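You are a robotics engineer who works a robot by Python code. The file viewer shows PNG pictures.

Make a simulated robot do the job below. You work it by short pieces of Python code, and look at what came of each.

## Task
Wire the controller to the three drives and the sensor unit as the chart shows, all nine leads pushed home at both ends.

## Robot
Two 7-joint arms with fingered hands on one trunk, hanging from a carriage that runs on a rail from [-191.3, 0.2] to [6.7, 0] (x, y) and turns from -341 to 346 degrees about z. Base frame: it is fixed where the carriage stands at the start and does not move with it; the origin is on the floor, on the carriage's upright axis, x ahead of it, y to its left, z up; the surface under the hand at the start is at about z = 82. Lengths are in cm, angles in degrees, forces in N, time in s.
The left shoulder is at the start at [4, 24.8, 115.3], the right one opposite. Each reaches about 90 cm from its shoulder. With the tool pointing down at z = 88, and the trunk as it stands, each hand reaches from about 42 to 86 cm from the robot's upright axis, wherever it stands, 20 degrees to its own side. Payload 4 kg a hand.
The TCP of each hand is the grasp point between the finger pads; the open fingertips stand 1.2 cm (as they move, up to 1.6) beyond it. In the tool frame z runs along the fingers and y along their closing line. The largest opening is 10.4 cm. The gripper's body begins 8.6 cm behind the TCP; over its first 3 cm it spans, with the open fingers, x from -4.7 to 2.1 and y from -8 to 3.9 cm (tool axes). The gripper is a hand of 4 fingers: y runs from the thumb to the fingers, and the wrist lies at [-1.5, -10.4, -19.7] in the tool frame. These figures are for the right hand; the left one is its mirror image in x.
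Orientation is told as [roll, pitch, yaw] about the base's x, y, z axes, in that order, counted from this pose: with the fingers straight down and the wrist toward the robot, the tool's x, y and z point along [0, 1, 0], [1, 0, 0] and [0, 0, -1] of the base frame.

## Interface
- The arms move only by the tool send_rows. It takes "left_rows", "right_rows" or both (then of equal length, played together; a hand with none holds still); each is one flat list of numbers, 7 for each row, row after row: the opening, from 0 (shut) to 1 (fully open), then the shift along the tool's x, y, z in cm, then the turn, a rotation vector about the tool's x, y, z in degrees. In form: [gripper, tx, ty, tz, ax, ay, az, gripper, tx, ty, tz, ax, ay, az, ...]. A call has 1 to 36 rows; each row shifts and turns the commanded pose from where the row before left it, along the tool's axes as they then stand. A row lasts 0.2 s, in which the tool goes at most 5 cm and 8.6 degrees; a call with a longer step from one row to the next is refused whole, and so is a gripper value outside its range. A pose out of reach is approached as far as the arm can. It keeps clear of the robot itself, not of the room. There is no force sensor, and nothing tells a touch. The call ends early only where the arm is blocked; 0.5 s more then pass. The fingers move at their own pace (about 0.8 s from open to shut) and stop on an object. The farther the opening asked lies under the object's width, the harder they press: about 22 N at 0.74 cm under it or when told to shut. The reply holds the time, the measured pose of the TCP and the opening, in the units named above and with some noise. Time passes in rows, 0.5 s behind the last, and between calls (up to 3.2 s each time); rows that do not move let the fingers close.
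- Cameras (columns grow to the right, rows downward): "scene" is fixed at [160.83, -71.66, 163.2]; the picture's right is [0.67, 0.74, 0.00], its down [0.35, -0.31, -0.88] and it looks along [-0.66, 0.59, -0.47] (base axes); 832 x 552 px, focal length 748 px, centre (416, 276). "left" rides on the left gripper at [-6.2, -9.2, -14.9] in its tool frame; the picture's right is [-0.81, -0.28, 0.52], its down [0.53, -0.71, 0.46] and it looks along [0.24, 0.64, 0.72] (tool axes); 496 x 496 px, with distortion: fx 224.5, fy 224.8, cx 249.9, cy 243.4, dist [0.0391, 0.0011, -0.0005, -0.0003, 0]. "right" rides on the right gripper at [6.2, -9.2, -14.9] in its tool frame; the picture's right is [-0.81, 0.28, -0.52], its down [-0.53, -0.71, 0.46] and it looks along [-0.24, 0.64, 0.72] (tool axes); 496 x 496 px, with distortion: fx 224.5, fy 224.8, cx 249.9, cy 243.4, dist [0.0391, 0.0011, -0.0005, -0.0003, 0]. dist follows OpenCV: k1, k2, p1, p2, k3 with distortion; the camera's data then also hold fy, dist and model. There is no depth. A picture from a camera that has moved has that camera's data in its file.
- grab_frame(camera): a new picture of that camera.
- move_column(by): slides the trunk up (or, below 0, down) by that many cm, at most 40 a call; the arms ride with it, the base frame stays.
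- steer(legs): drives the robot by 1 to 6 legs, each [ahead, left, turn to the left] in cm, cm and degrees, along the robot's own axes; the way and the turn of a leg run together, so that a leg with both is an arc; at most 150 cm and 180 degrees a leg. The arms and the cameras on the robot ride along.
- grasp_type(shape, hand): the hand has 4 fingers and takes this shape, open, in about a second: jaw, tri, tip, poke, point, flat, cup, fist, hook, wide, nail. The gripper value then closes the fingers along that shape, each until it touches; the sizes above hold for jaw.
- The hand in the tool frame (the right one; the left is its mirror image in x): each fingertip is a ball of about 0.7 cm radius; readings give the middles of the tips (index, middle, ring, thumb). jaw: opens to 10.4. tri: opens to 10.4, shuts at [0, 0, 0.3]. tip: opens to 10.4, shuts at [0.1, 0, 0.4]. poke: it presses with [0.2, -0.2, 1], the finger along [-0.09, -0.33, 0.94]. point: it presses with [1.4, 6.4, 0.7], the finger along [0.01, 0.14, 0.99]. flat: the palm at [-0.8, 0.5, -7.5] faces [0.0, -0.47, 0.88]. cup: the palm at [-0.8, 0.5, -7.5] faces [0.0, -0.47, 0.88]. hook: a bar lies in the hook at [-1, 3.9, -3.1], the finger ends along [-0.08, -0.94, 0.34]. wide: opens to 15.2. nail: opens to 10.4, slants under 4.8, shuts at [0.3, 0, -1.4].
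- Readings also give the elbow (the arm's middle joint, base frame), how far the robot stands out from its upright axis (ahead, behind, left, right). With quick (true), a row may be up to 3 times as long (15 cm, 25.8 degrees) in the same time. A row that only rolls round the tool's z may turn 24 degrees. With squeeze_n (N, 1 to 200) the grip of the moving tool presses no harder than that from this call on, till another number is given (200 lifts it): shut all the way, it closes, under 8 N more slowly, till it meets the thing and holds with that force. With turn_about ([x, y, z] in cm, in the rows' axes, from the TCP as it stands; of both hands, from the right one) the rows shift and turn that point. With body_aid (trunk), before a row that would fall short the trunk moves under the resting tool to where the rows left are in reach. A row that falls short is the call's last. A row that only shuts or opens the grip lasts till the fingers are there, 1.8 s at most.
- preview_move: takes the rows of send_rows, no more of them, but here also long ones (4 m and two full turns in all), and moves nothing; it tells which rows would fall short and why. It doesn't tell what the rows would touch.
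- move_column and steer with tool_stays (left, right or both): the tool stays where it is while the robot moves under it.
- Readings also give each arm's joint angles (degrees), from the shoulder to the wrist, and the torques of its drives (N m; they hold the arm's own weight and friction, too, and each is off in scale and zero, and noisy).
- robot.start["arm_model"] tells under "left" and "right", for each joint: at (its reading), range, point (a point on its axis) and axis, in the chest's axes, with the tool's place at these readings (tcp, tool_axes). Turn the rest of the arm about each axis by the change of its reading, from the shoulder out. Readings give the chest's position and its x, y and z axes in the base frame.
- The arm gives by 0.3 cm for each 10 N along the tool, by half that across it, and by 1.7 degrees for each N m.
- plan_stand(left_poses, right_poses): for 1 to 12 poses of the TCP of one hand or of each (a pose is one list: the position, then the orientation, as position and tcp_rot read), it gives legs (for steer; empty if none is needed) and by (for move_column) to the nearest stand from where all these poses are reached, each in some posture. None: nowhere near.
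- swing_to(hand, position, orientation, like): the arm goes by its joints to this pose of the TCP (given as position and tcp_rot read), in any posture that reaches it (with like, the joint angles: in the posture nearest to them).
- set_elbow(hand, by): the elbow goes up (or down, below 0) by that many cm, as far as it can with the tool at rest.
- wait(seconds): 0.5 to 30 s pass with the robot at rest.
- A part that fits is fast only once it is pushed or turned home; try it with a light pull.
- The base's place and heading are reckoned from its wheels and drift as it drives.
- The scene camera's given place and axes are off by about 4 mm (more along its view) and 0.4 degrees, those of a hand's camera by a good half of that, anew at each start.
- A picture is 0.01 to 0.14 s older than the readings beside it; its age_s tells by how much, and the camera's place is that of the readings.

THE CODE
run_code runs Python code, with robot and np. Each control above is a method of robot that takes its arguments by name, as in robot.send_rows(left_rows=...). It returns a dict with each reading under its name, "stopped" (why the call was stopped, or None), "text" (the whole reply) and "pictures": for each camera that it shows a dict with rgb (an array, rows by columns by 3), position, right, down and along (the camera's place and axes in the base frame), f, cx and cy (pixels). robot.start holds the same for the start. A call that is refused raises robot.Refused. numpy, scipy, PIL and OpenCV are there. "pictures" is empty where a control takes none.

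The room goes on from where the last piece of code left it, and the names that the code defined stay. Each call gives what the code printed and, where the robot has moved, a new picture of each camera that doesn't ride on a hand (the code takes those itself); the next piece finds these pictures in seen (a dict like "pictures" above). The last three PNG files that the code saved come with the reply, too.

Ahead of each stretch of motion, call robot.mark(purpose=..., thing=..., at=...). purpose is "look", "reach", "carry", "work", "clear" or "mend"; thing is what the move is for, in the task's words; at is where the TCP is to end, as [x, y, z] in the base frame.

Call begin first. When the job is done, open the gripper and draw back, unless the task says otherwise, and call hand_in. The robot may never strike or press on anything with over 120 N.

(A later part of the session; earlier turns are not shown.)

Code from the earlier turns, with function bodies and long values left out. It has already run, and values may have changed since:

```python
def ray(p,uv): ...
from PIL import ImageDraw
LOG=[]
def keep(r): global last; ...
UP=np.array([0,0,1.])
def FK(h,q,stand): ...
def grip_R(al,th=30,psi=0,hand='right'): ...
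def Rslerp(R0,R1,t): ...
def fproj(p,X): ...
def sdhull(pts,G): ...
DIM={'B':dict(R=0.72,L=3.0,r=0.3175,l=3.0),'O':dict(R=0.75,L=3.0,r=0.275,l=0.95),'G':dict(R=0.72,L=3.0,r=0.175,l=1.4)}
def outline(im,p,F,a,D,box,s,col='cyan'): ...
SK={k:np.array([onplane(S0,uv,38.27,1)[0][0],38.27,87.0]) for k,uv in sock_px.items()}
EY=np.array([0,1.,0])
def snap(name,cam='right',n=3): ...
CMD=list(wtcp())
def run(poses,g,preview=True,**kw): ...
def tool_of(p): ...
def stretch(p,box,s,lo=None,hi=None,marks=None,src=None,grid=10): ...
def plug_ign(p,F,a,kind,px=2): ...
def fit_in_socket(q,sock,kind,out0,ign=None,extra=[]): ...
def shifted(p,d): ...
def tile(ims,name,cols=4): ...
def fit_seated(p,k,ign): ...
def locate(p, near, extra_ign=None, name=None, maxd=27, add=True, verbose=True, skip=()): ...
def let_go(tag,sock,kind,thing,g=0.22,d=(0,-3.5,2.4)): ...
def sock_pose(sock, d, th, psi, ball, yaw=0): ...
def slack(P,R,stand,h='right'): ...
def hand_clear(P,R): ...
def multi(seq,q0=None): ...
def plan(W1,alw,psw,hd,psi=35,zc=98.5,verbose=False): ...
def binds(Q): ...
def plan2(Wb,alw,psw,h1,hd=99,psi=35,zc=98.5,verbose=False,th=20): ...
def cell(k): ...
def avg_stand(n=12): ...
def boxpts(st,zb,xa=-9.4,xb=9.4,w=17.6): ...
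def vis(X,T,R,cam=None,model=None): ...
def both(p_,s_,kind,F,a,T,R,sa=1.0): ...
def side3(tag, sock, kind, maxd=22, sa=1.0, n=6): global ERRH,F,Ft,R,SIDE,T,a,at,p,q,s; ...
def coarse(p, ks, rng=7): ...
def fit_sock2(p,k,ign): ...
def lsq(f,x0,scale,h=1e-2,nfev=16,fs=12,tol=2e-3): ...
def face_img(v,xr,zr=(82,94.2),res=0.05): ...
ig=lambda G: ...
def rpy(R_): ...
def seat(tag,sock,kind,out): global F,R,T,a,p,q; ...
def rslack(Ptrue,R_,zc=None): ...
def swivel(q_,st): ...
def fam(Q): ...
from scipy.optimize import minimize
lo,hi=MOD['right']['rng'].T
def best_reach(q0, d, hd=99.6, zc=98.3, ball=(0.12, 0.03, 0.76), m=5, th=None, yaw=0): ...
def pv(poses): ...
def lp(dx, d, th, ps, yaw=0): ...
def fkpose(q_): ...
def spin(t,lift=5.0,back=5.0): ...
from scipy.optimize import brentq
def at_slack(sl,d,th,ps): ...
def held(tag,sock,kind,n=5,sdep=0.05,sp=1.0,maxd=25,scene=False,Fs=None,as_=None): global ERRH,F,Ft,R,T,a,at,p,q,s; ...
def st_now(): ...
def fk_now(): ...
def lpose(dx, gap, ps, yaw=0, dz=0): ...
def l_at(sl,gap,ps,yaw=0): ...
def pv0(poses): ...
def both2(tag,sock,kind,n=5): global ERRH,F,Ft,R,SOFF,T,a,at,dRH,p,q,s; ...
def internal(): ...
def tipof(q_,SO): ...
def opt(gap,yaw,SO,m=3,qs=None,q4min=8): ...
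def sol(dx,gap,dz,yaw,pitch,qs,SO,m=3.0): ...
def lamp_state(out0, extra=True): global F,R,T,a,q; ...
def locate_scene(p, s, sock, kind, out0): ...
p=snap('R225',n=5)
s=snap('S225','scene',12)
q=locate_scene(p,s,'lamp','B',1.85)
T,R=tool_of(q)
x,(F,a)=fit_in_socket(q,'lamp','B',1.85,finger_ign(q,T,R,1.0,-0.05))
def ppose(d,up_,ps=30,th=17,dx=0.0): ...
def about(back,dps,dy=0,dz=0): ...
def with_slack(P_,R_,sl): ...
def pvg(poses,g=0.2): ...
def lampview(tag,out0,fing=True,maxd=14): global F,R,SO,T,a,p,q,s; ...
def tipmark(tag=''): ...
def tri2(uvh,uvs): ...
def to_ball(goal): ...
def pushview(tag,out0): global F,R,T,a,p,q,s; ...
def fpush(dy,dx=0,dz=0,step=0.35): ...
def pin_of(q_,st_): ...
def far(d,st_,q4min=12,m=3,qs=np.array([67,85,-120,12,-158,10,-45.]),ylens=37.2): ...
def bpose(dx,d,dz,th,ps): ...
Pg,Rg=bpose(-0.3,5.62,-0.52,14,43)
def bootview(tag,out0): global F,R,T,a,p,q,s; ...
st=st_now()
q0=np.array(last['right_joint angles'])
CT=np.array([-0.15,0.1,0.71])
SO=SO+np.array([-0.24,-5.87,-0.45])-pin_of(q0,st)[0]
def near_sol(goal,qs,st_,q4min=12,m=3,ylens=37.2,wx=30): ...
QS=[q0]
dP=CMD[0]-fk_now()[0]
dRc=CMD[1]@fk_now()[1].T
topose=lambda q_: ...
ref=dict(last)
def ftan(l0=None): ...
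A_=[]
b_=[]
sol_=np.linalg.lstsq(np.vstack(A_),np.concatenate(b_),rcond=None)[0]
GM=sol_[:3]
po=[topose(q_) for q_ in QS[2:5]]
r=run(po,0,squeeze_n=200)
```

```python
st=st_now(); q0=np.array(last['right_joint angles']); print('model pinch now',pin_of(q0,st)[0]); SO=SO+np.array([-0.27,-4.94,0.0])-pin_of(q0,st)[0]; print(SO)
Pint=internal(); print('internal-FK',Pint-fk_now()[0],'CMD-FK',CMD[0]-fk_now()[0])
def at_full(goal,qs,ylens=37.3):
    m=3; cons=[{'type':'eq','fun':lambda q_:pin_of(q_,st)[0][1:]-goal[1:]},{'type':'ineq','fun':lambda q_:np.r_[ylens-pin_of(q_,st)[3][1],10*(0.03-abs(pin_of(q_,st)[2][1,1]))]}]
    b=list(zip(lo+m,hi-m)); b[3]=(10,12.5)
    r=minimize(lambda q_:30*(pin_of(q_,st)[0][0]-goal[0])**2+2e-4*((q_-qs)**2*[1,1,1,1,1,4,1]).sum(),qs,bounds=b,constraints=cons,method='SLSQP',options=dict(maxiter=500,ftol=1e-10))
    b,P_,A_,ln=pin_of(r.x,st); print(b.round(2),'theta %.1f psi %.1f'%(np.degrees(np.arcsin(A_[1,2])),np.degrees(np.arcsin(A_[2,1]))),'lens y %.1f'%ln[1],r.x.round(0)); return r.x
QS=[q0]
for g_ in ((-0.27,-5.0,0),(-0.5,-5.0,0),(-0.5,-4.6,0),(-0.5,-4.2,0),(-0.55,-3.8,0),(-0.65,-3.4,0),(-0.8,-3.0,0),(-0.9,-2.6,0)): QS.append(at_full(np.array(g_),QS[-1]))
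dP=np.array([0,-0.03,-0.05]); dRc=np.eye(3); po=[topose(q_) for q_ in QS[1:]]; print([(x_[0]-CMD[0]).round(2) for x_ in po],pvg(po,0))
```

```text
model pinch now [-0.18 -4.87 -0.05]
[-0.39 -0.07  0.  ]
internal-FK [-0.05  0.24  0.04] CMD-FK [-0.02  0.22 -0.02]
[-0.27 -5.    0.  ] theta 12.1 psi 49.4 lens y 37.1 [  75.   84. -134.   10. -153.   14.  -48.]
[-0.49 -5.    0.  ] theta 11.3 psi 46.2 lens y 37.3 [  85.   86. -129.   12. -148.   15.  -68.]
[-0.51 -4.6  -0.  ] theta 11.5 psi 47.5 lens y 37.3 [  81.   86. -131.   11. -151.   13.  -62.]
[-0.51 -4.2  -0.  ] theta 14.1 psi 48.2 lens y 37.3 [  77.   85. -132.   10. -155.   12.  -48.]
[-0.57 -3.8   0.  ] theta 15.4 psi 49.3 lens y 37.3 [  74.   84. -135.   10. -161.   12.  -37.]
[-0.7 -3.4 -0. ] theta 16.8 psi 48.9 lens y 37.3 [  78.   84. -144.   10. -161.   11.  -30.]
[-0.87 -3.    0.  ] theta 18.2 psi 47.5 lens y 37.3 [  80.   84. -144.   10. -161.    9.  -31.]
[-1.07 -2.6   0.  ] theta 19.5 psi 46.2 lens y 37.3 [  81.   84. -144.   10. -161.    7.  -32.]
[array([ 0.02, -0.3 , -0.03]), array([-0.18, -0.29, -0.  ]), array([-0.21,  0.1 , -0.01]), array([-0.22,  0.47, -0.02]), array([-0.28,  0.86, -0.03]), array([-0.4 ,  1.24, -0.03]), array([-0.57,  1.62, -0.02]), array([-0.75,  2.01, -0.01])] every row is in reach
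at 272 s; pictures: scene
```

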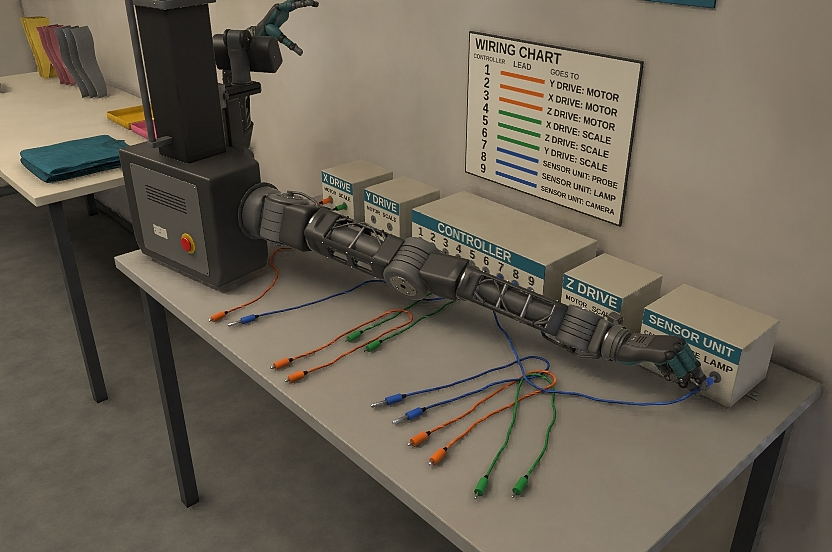

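```python
r=run([po[0],po[0],po[1]],0.12); ref=dict(last); print(last['right_fingertips'][0],last['right_fingertips'][3])
r=keep(robot.send_rows(right_rows=[0,0,0,0,0,0,0],squeeze_n=12)); print(r['right_fingertips'][0],r['right_fingertips'][3],ftan())
r=run(po[2:5],0,squeeze_n=200); print('F',ftan(),last['right_fingertips'][0],last['right_fingertips'][3],'pinch',pin_of(np.array(last['right_joint angles']),st_now())[0])
x=bootview('237',0.9)
```

```text
t 273.8 cmd [115.46  33.91  87.1 ] err [ 0.14 -0.13 -0.05] [-0.08  0.02  0.1 ] w 1.37 q [76.5, 84.4, -129.3, 9.1, -138.7, 12.7, -68.4] chest [6.27, 0.01, 98.53]
[-0.02, 1.43, 0.48] [-0.06, -1.34, 0.29]
[0.16, 1.04, 0.42] [0.06, -0.75, 0.31] [ 0.92 -1.22 -0.06]
t 276.2 cmd [115.35  35.06  87.07] err [ 0.44 -0.87  0.23] [-0.1  -0.1  -0.18] w 0.08 q [68.3, 83.3, -133.9, 7.5, -156.3, 10.7, -36.6] chest [6.34, -0.19, 98.44]
F [ 3.25 -7.5   0.3 ] [0.06, 0.99, 0.35] [-0.15, -0.55, 0.22] pinch [-0.29 -4.3   0.22]
ring rms 6.3 out, yaw, pitch [ 1.14 -0.58 -2.04] T-FK [-0.56 -0.11 -0.11] T-CMD [-0.28 -0.57  0.15]
   behind the rear 0.46 radial [0.21 0.02 0.71] tool [ 0.12  0.68 -0.28]
   behind the rear 0.62 radial [-0.84 -0.01 -0.43] tool [ 0.06 -0.87 -0.36]
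   behind the rear 0.54 radial [-0.31  0.01  0.14] tool [ 0.09 -0.1  -0.32]
at 276 s; pictures: scene, a.png
```

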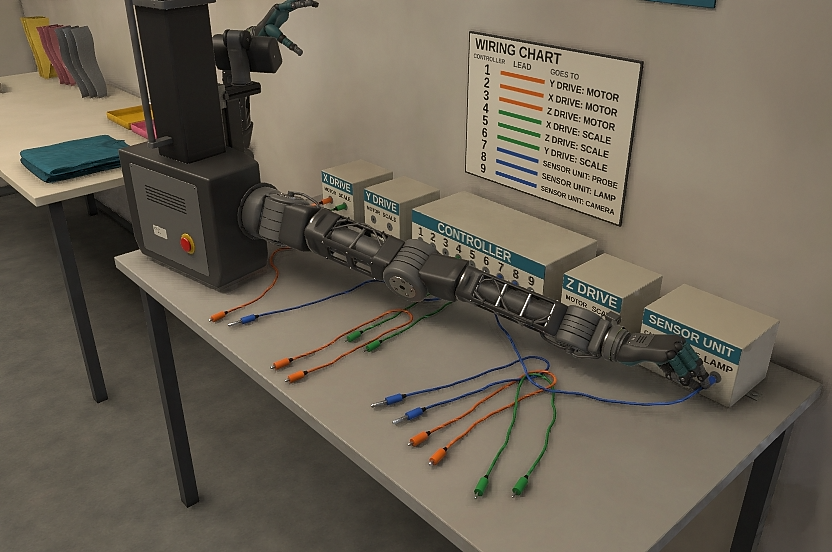

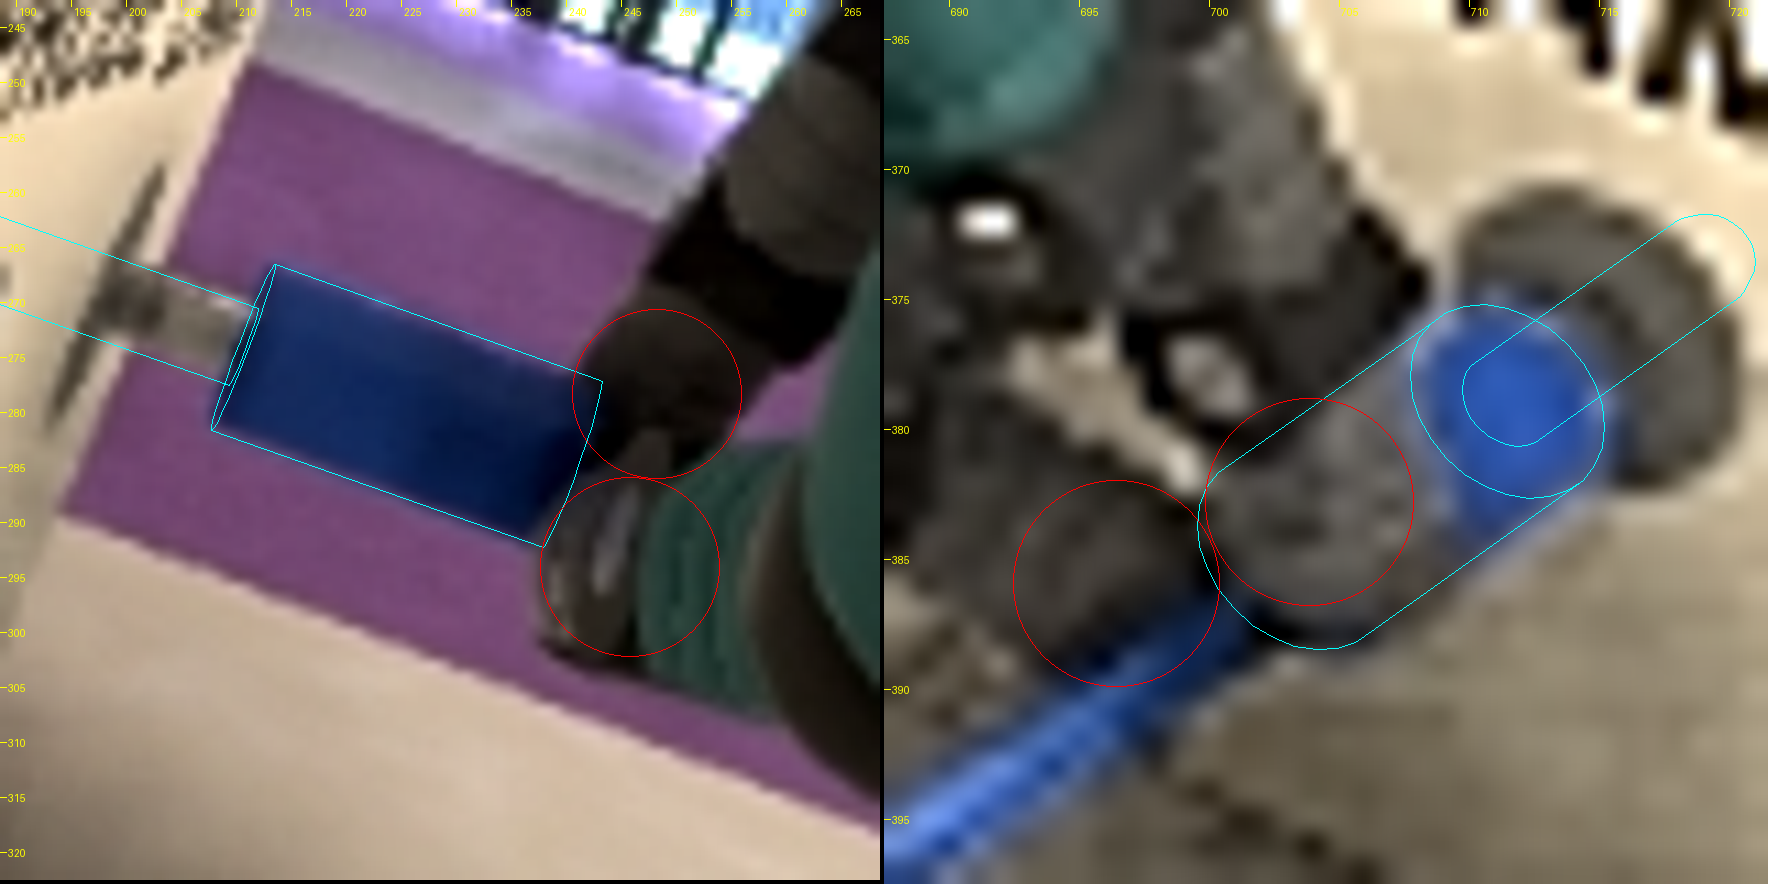

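```python
low=lambda x_,dz:(x_[0]-UP*dz,x_[1])
r=run([low(po[5],0.17),low(po[6],0.22)],0); print('F',ftan(),last['right_fingertips'][0],last['right_fingertips'][3],'pinch, lens',pin_of(np.array(last['right_joint angles']),st_now())[0::3])
x=bootview('238',0.5)
```

```text
t 277.0 cmd [115.06  35.82  86.87] err [ 0.56 -1.55  0.56] [-0.14 -0.6  -0.88] w 0.08 q [70.0, 84.1, -134.0, 8.4, -162.3, 9.2, -30.2] chest [6.31, -0.29, 98.73]
F [  6.35 -12.91   5.4 ] [0.09, 0.73, 0.45] [-0.18, -0.01, -0.02] pinch, lens (array([-0.41, -4.09,  0.38]), array([97.06, 36.51, 91.39]))
ring rms 5.1 out, yaw, pitch [ 1.11  1.73 -0.4 ] T-FK [-0.54 -0.25 -0.07] T-CMD [-0.08 -1.3   0.57]
   behind the rear 0.35 radial [-0.14  0.    0.78] tool [ 0.21  0.49 -0.59]
   behind the rear 0.69 radial [-0.93 -0.02  0.45] tool [ 0.26 -0.27 -0.96]
   behind the rear 0.52 radial [-0.53 -0.01  0.62] tool [ 0.23  0.11 -0.77]
at 277 s; pictures: scene, a.png
```

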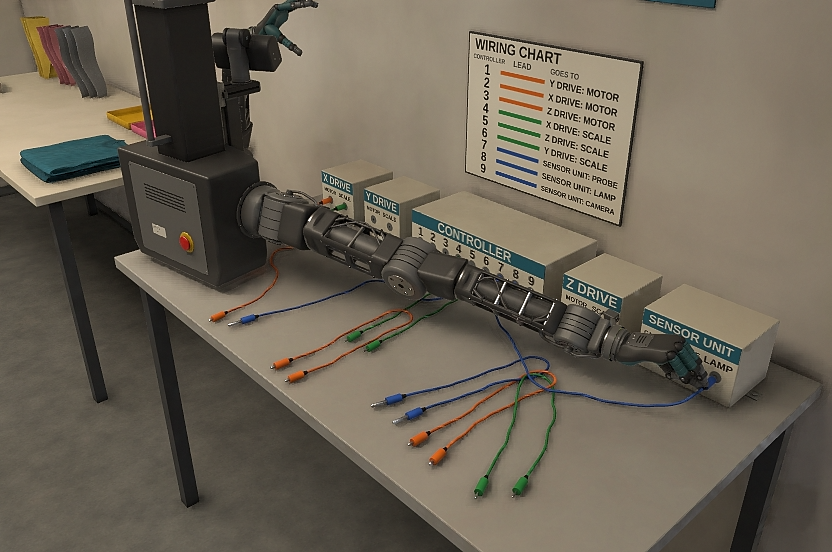

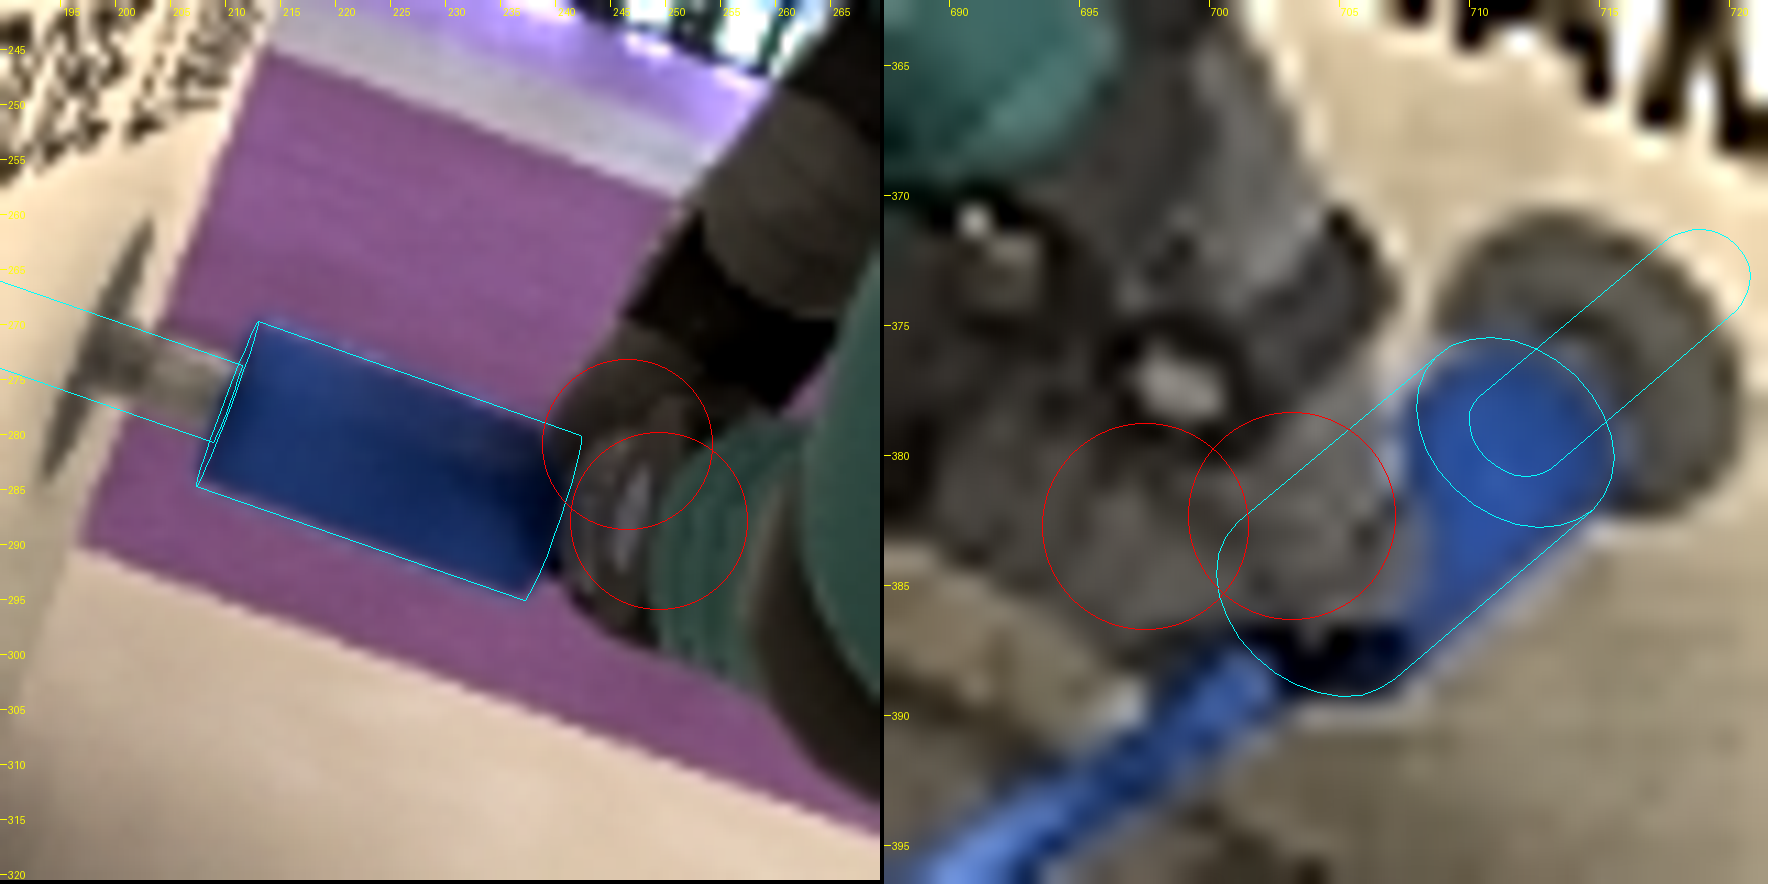

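```python
robot.mark(purpose='mend',thing='blue plug in the lamp socket, straddle its boot again',at=[115.4,34.3,87.0])
st=(6.3,99.6,98.55); SO=np.array([-0.4,-0.05,0.0])
QS=[np.array([72,84,-132,10,-152,12,-45.])]
for g_ in ((-0.42,-4.6,-0.08),(-0.45,-4.2,-0.15),(-0.55,-3.8,-0.2),(-0.65,-3.4,-0.25),(-0.8,-3.0,-0.28),(-0.9,-2.6,-0.3),(-1.0,-2.2,-0.3)): QS.append(at_full(np.array(g_),QS[-1],ylens=37.2+max(0,g_[1]+3.8)*0.8))
po=[topose(q_) for q_ in QS[1:]]; un=(po[0][0]+[-0.12,0.05,0.45],po[0][1]); mid=((CMD[0]+un[0])/2,Rslerp(CMD[1],un[1],0.5))
print(pvg([mid,un,un,po[0]]+po[1:],0.04))
r=run([mid,un,un,un,po[0]],[0,0,0.12,0.12,0.12]); print(last['right_fingertips'][0],last['right_fingertips'][3],ftan())
x=bootview('239',1.11)
```

```text
[-0.42 -4.6  -0.08] theta 16.6 psi 46.0 lens y 36.2 [  76.   86. -131.   10. -153.    8.  -48.]
[-0.46 -4.2  -0.15] theta 14.7 psi 48.2 lens y 37.1 [  74.   84. -132.   10. -156.   11.  -44.]
[-0.56 -3.8  -0.2 ] theta 15.8 psi 48.5 lens y 37.2 [  73.   84. -133.   10. -160.   11.  -38.]
[-0.67 -3.4  -0.25] theta 16.1 psi 49.2 lens y 37.5 [  74.   84. -138.   10. -161.   12.  -33.]
[-0.8  -3.   -0.28] theta 16.4 psi 49.0 lens y 37.8 [  74.   83. -138.   10. -161.   12.  -33.]
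[-0.91 -2.6  -0.3 ] theta 16.6 psi 49.7 lens y 38.2 [  75.   83. -142.   10. -161.   12.  -29.]
[-1.04 -2.2  -0.3 ] theta 16.9 psi 49.9 lens y 38.5 [  75.   82. -144.   10. -161.   13.  -28.]
every row is in reach
t 278.9 cmd [115.54  34.22  87.02] err [ 0.04 -0.13  0.09] [ 0.15  0.12 -0.08] w 1.26 q [67.5, 84.0, -132.4, 6.8, -142.5, 6.7, -49.4] chest [6.36, 0.09, 98.77]
[0.05, 1.41, 0.35] [-0.11, -1.47, 0.28] [0.13 0.65 0.73]
ring rms 5.4 out, yaw, pitch [1.09 0.01 0.89] T-FK [-0.61  0.11 -0.12] T-CMD [-0.58  0.07 -0.02]
   behind the rear 0.68 radial [ 0.38 -0.01  0.94] tool [ 0.12  0.94 -0.36]
   behind the rear 0.79 radial [-1.64  0.02 -1.11] tool [ 0.07 -1.94 -0.4 ]
   behind the rear 0.73 radial [-0.63  0.   -0.09] tool [ 0.1  -0.5  -0.38]
at 279 s; pictures: scene, a.png
```

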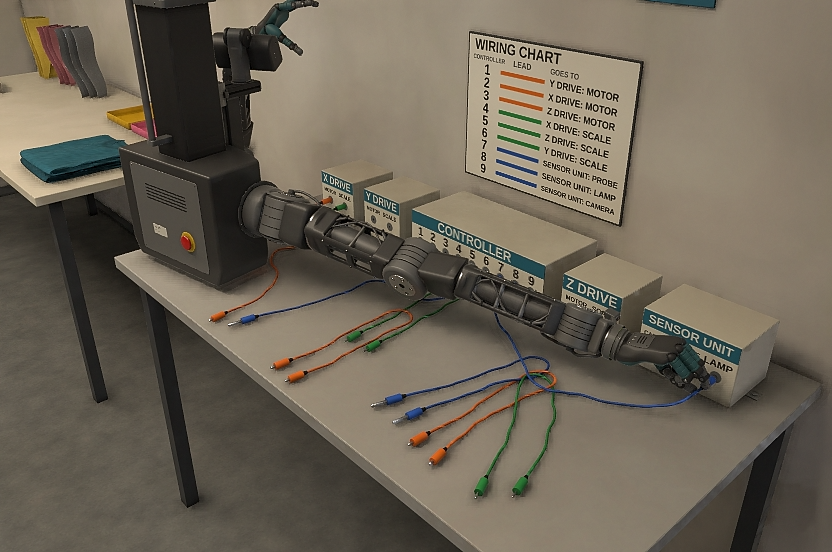

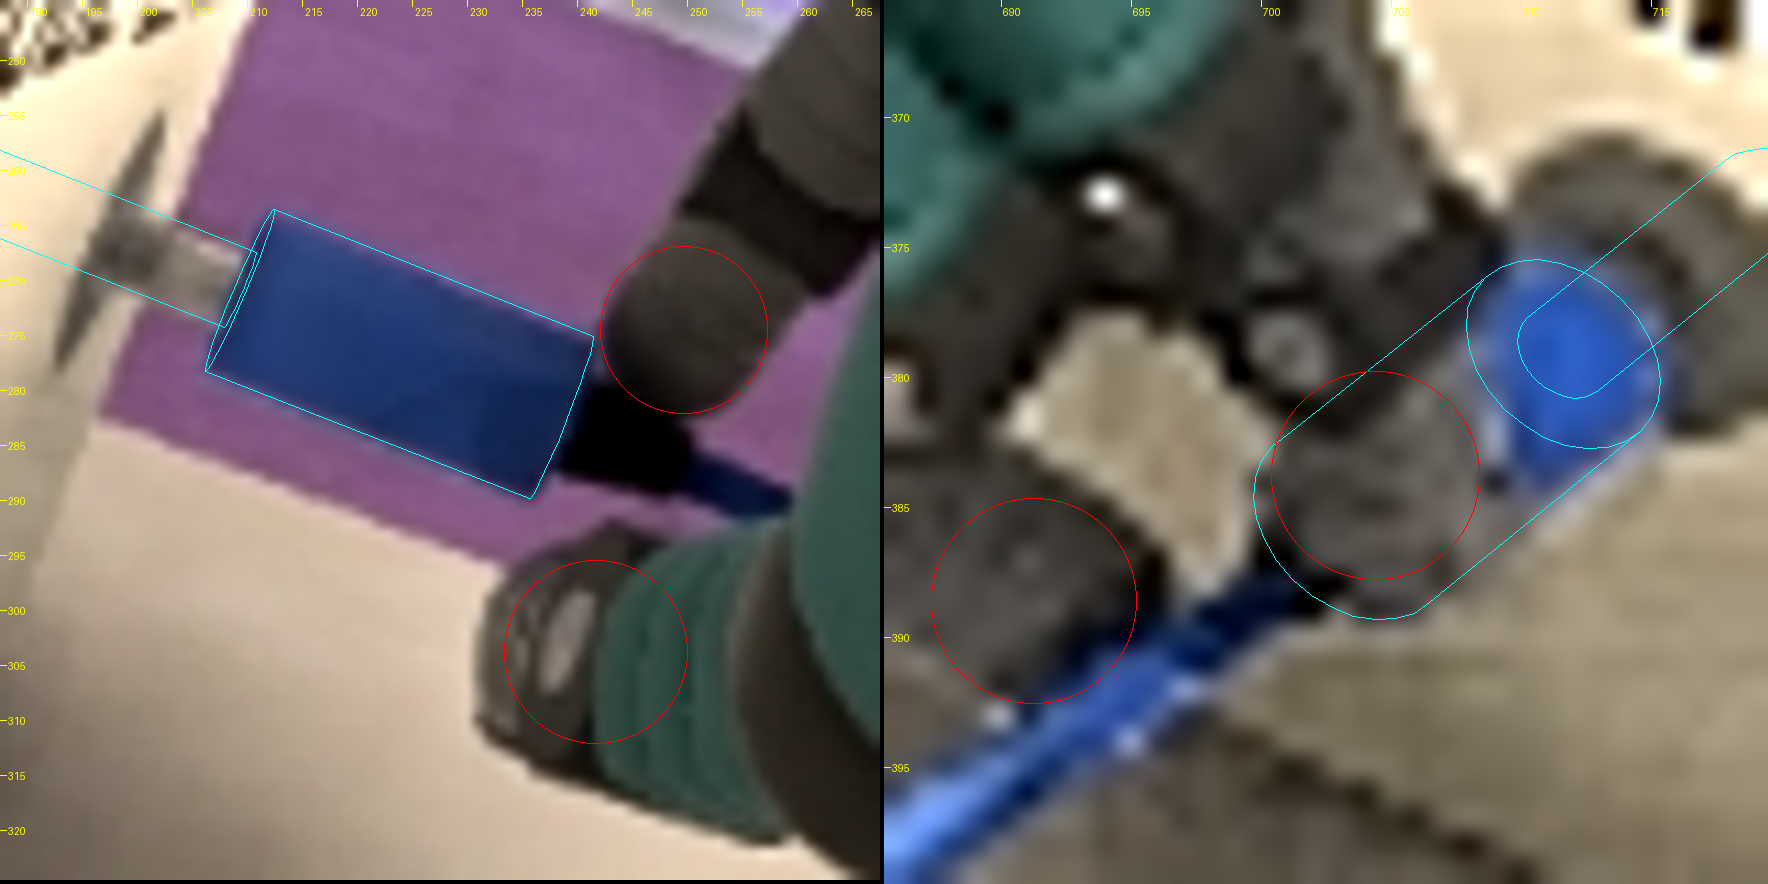

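```python
robot.mark(purpose='work',thing='blue plug in the lamp socket, push home with the index on its boot',at=[115.0,35.6,86.8])
st=st_now(); q0=np.array(last['right_joint angles']); CT=np.array([-0.12,1.51,0.71]); SO=SO+np.array([0.45,-4.52,0.87])-pin_of(q0,st)[0]; print(SO,st,'CMD-FK',CMD[0]-fk_now()[0])
QS=[np.array([72,84,-132,10,-145,9,-50.])]
goals=[(0.05,-4.6,1.02),(0.05,-4.5,0.75),(-0.07,-4.05,0.66),(-0.17,-3.6,0.64),(-0.2,-3.2,0.64),(-0.23,-2.8,0.62),(-0.27,-2.4,0.6),(-0.35,-2.05,0.58)]
for g_,df in zip(goals,(0,0,0.4,0.7,0.8,0.9,1.0,1.3)): QS.append(at_full(np.array(g_),QS[-1],ylens=36.9+df*0.8))
dP=CMD[0]-fk_now()[0]; dP[2]=-0.03; po=[topose(q_) for q_ in QS[1:]]; print(pvg(po,0.12))
r=run(po[:1],0.12); ref=dict(last); print('ball',pin_of(np.array(last['right_joint angles']),st_now())[0])
r=run(po[1:5],0.12); print('F',ftan(),last['right_fingertips'][0],'ball, lens',pin_of(np.array(last['right_joint angles']),st_now())[0::3])
x=bootview('240',0.8)
```

```text
[-0.54  0.13 -0.12] (6.36, np.float64(99.60172772250543), 98.77) CMD-FK [-0.03  0.05 -0.1 ]
[ 0.05 -4.6   1.02] theta 25.3 psi 40.4 lens y 33.6 [  77.   89. -129.   10. -147.   -2.  -52.]
[ 0.05 -4.5   0.75] theta 24.1 psi 40.8 lens y 34.0 [  76.   88. -129.   10. -147.   -1.  -52.]
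[-0.07 -4.05  0.66] theta 24.0 psi 40.9 lens y 34.4 [  76.   88. -129.   10. -147.   -1.  -52.]
[-0.17 -3.6   0.64] theta 24.1 psi 41.0 lens y 34.9 [  76.   87. -129.   10. -147.   -0.  -52.]
[-0.2  -3.2   0.64] theta 23.2 psi 41.6 lens y 35.7 [  76.   87. -129.   10. -147.    2.  -52.]
[-0.23 -2.8   0.62] theta 21.6 psi 42.7 lens y 36.5 [  77.   86. -129.   10. -148.    4.  -52.]
[-0.27 -2.4   0.6 ] theta 19.6 psi 44.0 lens y 37.5 [  76.   85. -130.   10. -150.    6.  -52.]
[-0.36 -2.05  0.58] theta 19.3 psi 44.7 lens y 37.9 [  76.   85. -130.   10. -152.    7.  -49.]
every row is in reach
Traceback (most recent call last):
  File "code244", line 7, in <module>
    r=run(po[:1],0.12); ref=dict(last); print('ball',pin_of(np.array(last['right_joint angles']),st_now())[0])
  File "code28", line 19, in run
    out=keep(robot.send_rows(right_rows=rows[i:i+36*7],**kw))
             ~~~~~~~~~~~~~~~^^^^^^^^^^^^^^^^^^^^^^^^^^^^^^^^
Refused: row 1 steps farther than a row can; nothing moved
at 279 s; pictures: scene
```

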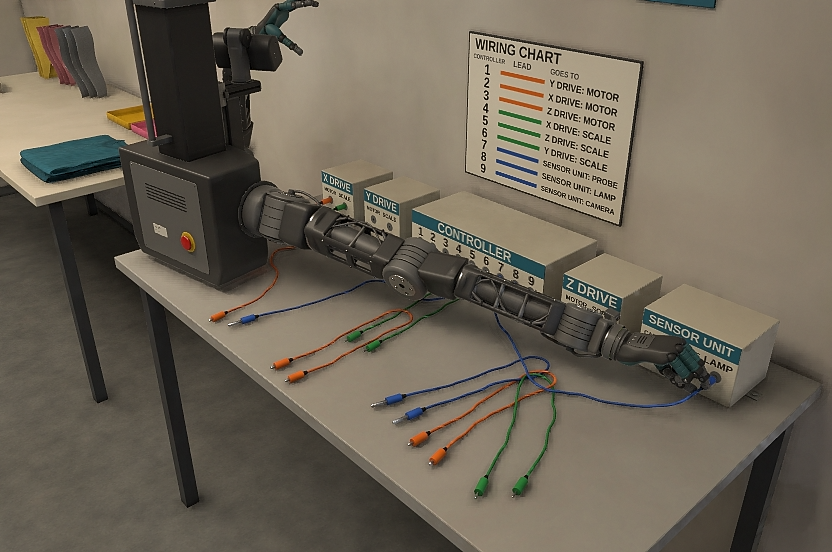

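```python
def roll_for(goal,th=17,sl=0.05):
    def pose(ps): R_=grip_R(90,th,ps); return SK['lamp']+np.array(goal)-SO-R_@CT,R_
    f=lambda ps: slack(*pose(ps),st)-sl
    ps=brentq(f,25,50) if f(50)>0 else 50; P_,R_=pose(ps); print(goal,'psi %.1f slack %.2f'%(ps,slack(P_,R_,st)),'lens y %.1f'%(P_+SO+R_@np.array([6.2,-9.2,-14.9]))[1]); return P_+dP,R_
po=[roll_for(g_) for g_ in goals]; first=((CMD[0]+po[0][0])/2+UP*0.1,Rslerp(CMD[1],po[0][1],0.5)); print(pvg([first]+po,0.12))
r=run([first,po[0]],0.12); ref=dict(last); print('ball',pin_of(np.array(last['right_joint angles']),st_now())[0])
r=run(po[1:5],0.12); print('F',ftan(),last['right_fingertips'][0],'ball, lens',pin_of(np.array(last['right_joint angles']),st_now())[0::3])
x=bootview('240',0.8)
```

```text
(0.05, -4.6, 1.02) psi 40.4 slack 0.05 lens y 35.7
(0.05, -4.5, 0.75) psi 40.9 slack 0.05 lens y 35.8
(-0.07, -4.05, 0.66) psi 41.2 slack 0.05 lens y 36.3
(-0.17, -3.6, 0.64) psi 41.6 slack 0.05 lens y 36.7
(-0.2, -3.2, 0.64) psi 42.8 slack 0.05 lens y 37.1
(-0.23, -2.8, 0.62) psi 44.3 slack 0.05 lens y 37.5
(-0.27, -2.4, 0.6) psi 46.1 slack 0.05 lens y 37.9
(-0.35, -2.05, 0.58) psi 47.2 slack 0.05 lens y 38.3
every row is in reach
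t 279.8 cmd [115.09  34.09  87.4 ] err [ 0.13 -0.2   0.16] [ 0.15  0.13 -0.08] w 1.15 q [95.8, 90.7, -121.7, 15.3, -128.1, 10.0, -102.0] chest [6.36, 0.01, 98.93]
ball [ 0.04 -4.64  1.06]
t 281.0 cmd [114.86  35.49  86.96] err [ 0.35 -1.16  0.23] [ 0.07 -0.31 -0.54] w 1.27 q [81.7, 85.9, -129.4, 9.3, -124.1, 6.8, -85.2] chest [6.31, -0.22, 98.35]
F [ 2.7  -7.77  0.64] [0.02, 1.51, 0.49] ball, lens (array([ 0.09, -3.9 ,  0.77]), array([96.97, 36.61, 92.43]))
ring rms 4.9 out, yaw, pitch [ 1.11  0.99 -0.31] T-FK [-0.6  -0.13  0.11] T-CMD [-0.27 -0.87  0.25]
   behind the rear 0.30 radial [0.13 0.01 0.94] tool [ 0.18  0.74 -0.57]
   behind the rear 0.42 radial [-2.16 -0.04 -0.98] tool [ 0.16 -2.25 -0.75]
   behind the rear 0.36 radial [-1.01 -0.02 -0.02] tool [ 0.17 -0.76 -0.66]
at 281 s; pictures: scene, a.png
```

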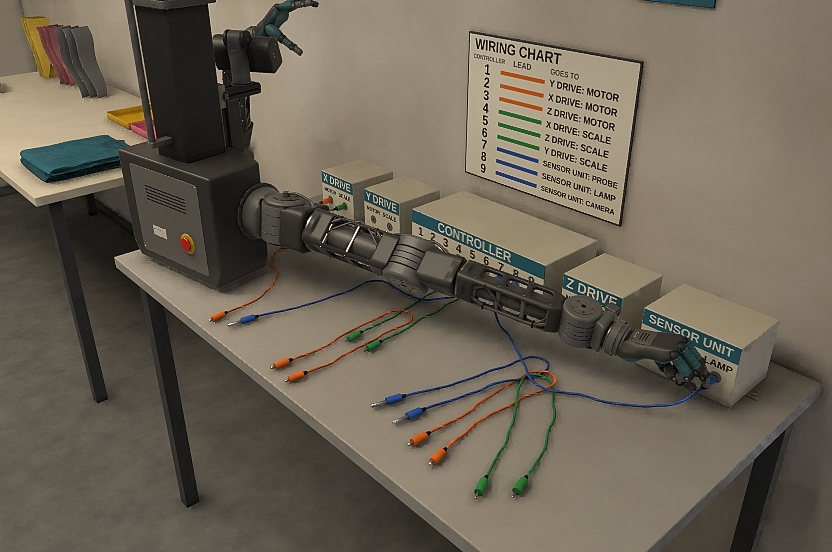

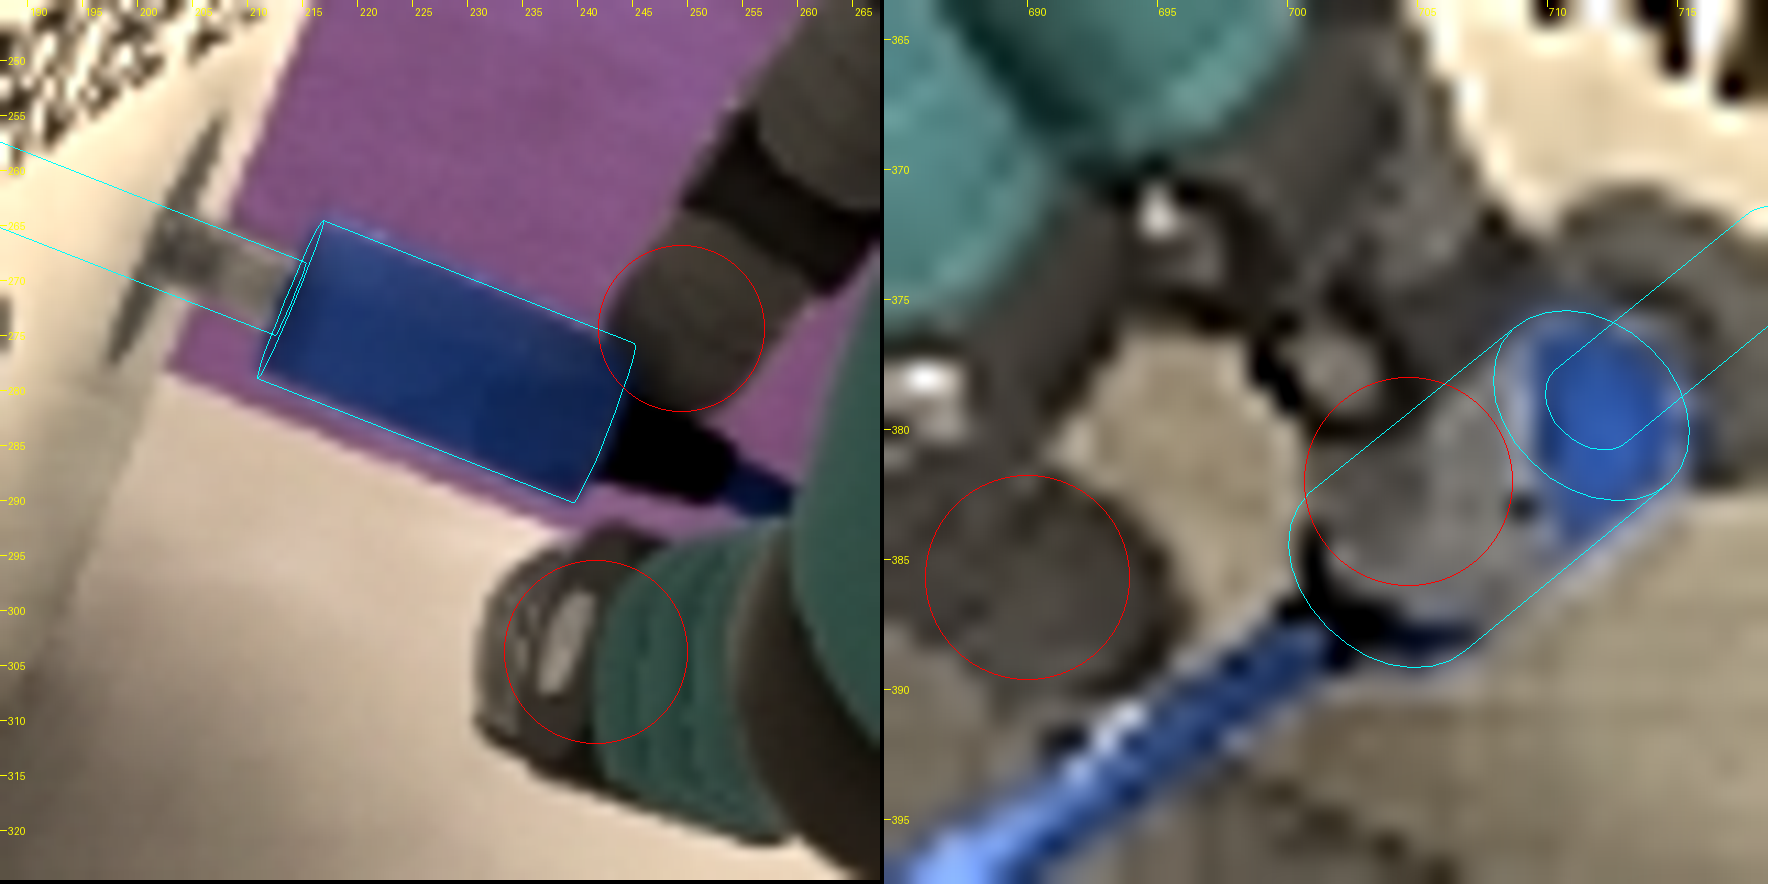

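```python
import inspect
x=bootview('z0',1.1); print(ftan()); print(CT, SO, dP)
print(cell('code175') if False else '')
```

```text
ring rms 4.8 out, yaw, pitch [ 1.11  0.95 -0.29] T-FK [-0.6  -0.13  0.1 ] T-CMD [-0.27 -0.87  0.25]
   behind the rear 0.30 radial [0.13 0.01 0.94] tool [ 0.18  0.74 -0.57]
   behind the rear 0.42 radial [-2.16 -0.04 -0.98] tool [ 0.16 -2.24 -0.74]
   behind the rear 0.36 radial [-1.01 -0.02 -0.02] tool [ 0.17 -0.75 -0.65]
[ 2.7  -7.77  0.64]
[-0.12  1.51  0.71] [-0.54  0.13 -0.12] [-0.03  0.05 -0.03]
at 281 s; pictures: a.png
```

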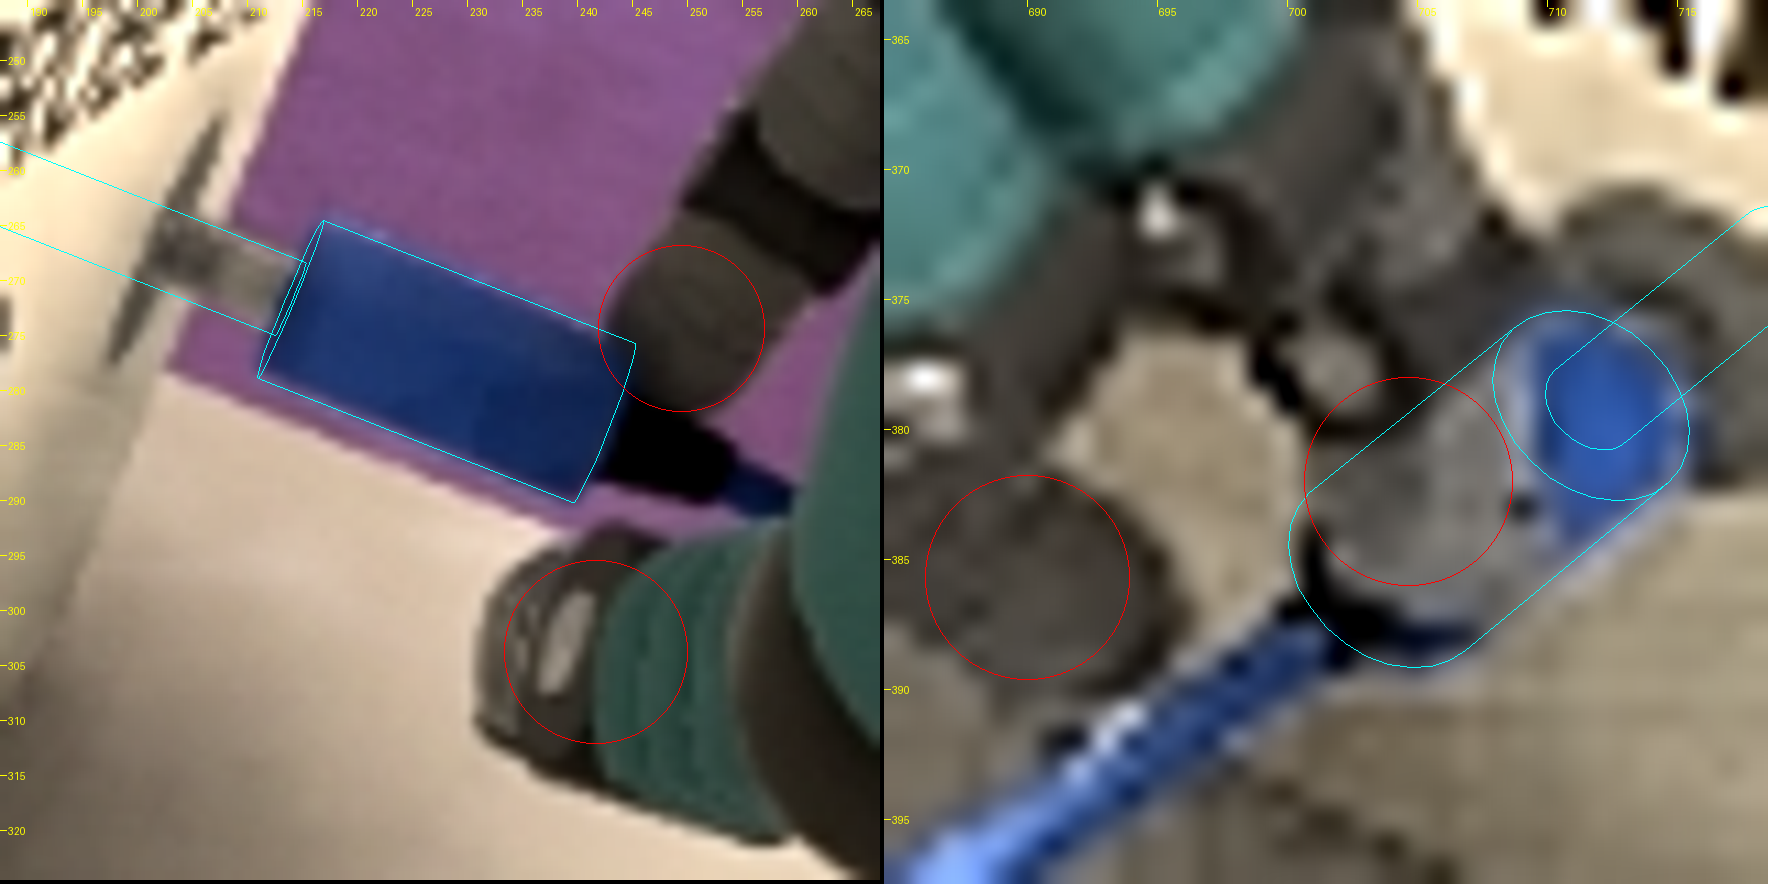

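```python
robot.mark(purpose='work',thing='blue plug in the LAMP socket',at=[114.8,36.3,86.8])
P_,R_=po[5]; 
o=run([(P_+[0,0,-0.08],R_)],0.12,preview=False)
print(ftan()); x=bootview('z1',1.0)
```

```text
t 281.7 cmd [114.85  35.89  86.81] err [ 0.2  -0.37  0.4 ] [ 0.43 -0.1  -0.09] w 1.18 q [72.0, 83.5, -130.3, 6.1, -122.8, 5.3, -76.0] chest [6.41, 0.03, 98.32]
[ 0.29 -2.02  4.5 ]
ring rms 6.8 out, yaw, pitch [ 1.09  0.83 -1.24] T-FK [-0.57 -0.02  0.28] T-CMD [-0.38 -0.23  0.41]
   behind the rear -0.72 radial [0.18 0.03 1.1 ] tool [ 0.22  0.9  -0.62]
   behind the rear -0.62 radial [-2.22 -0.05 -1.03] tool [ 0.19 -2.3  -0.81]
   behind the rear -0.67 radial [-1.02 -0.01  0.04] tool [ 0.21 -0.7  -0.71]
at 282 s; pictures: scene, a.png
```

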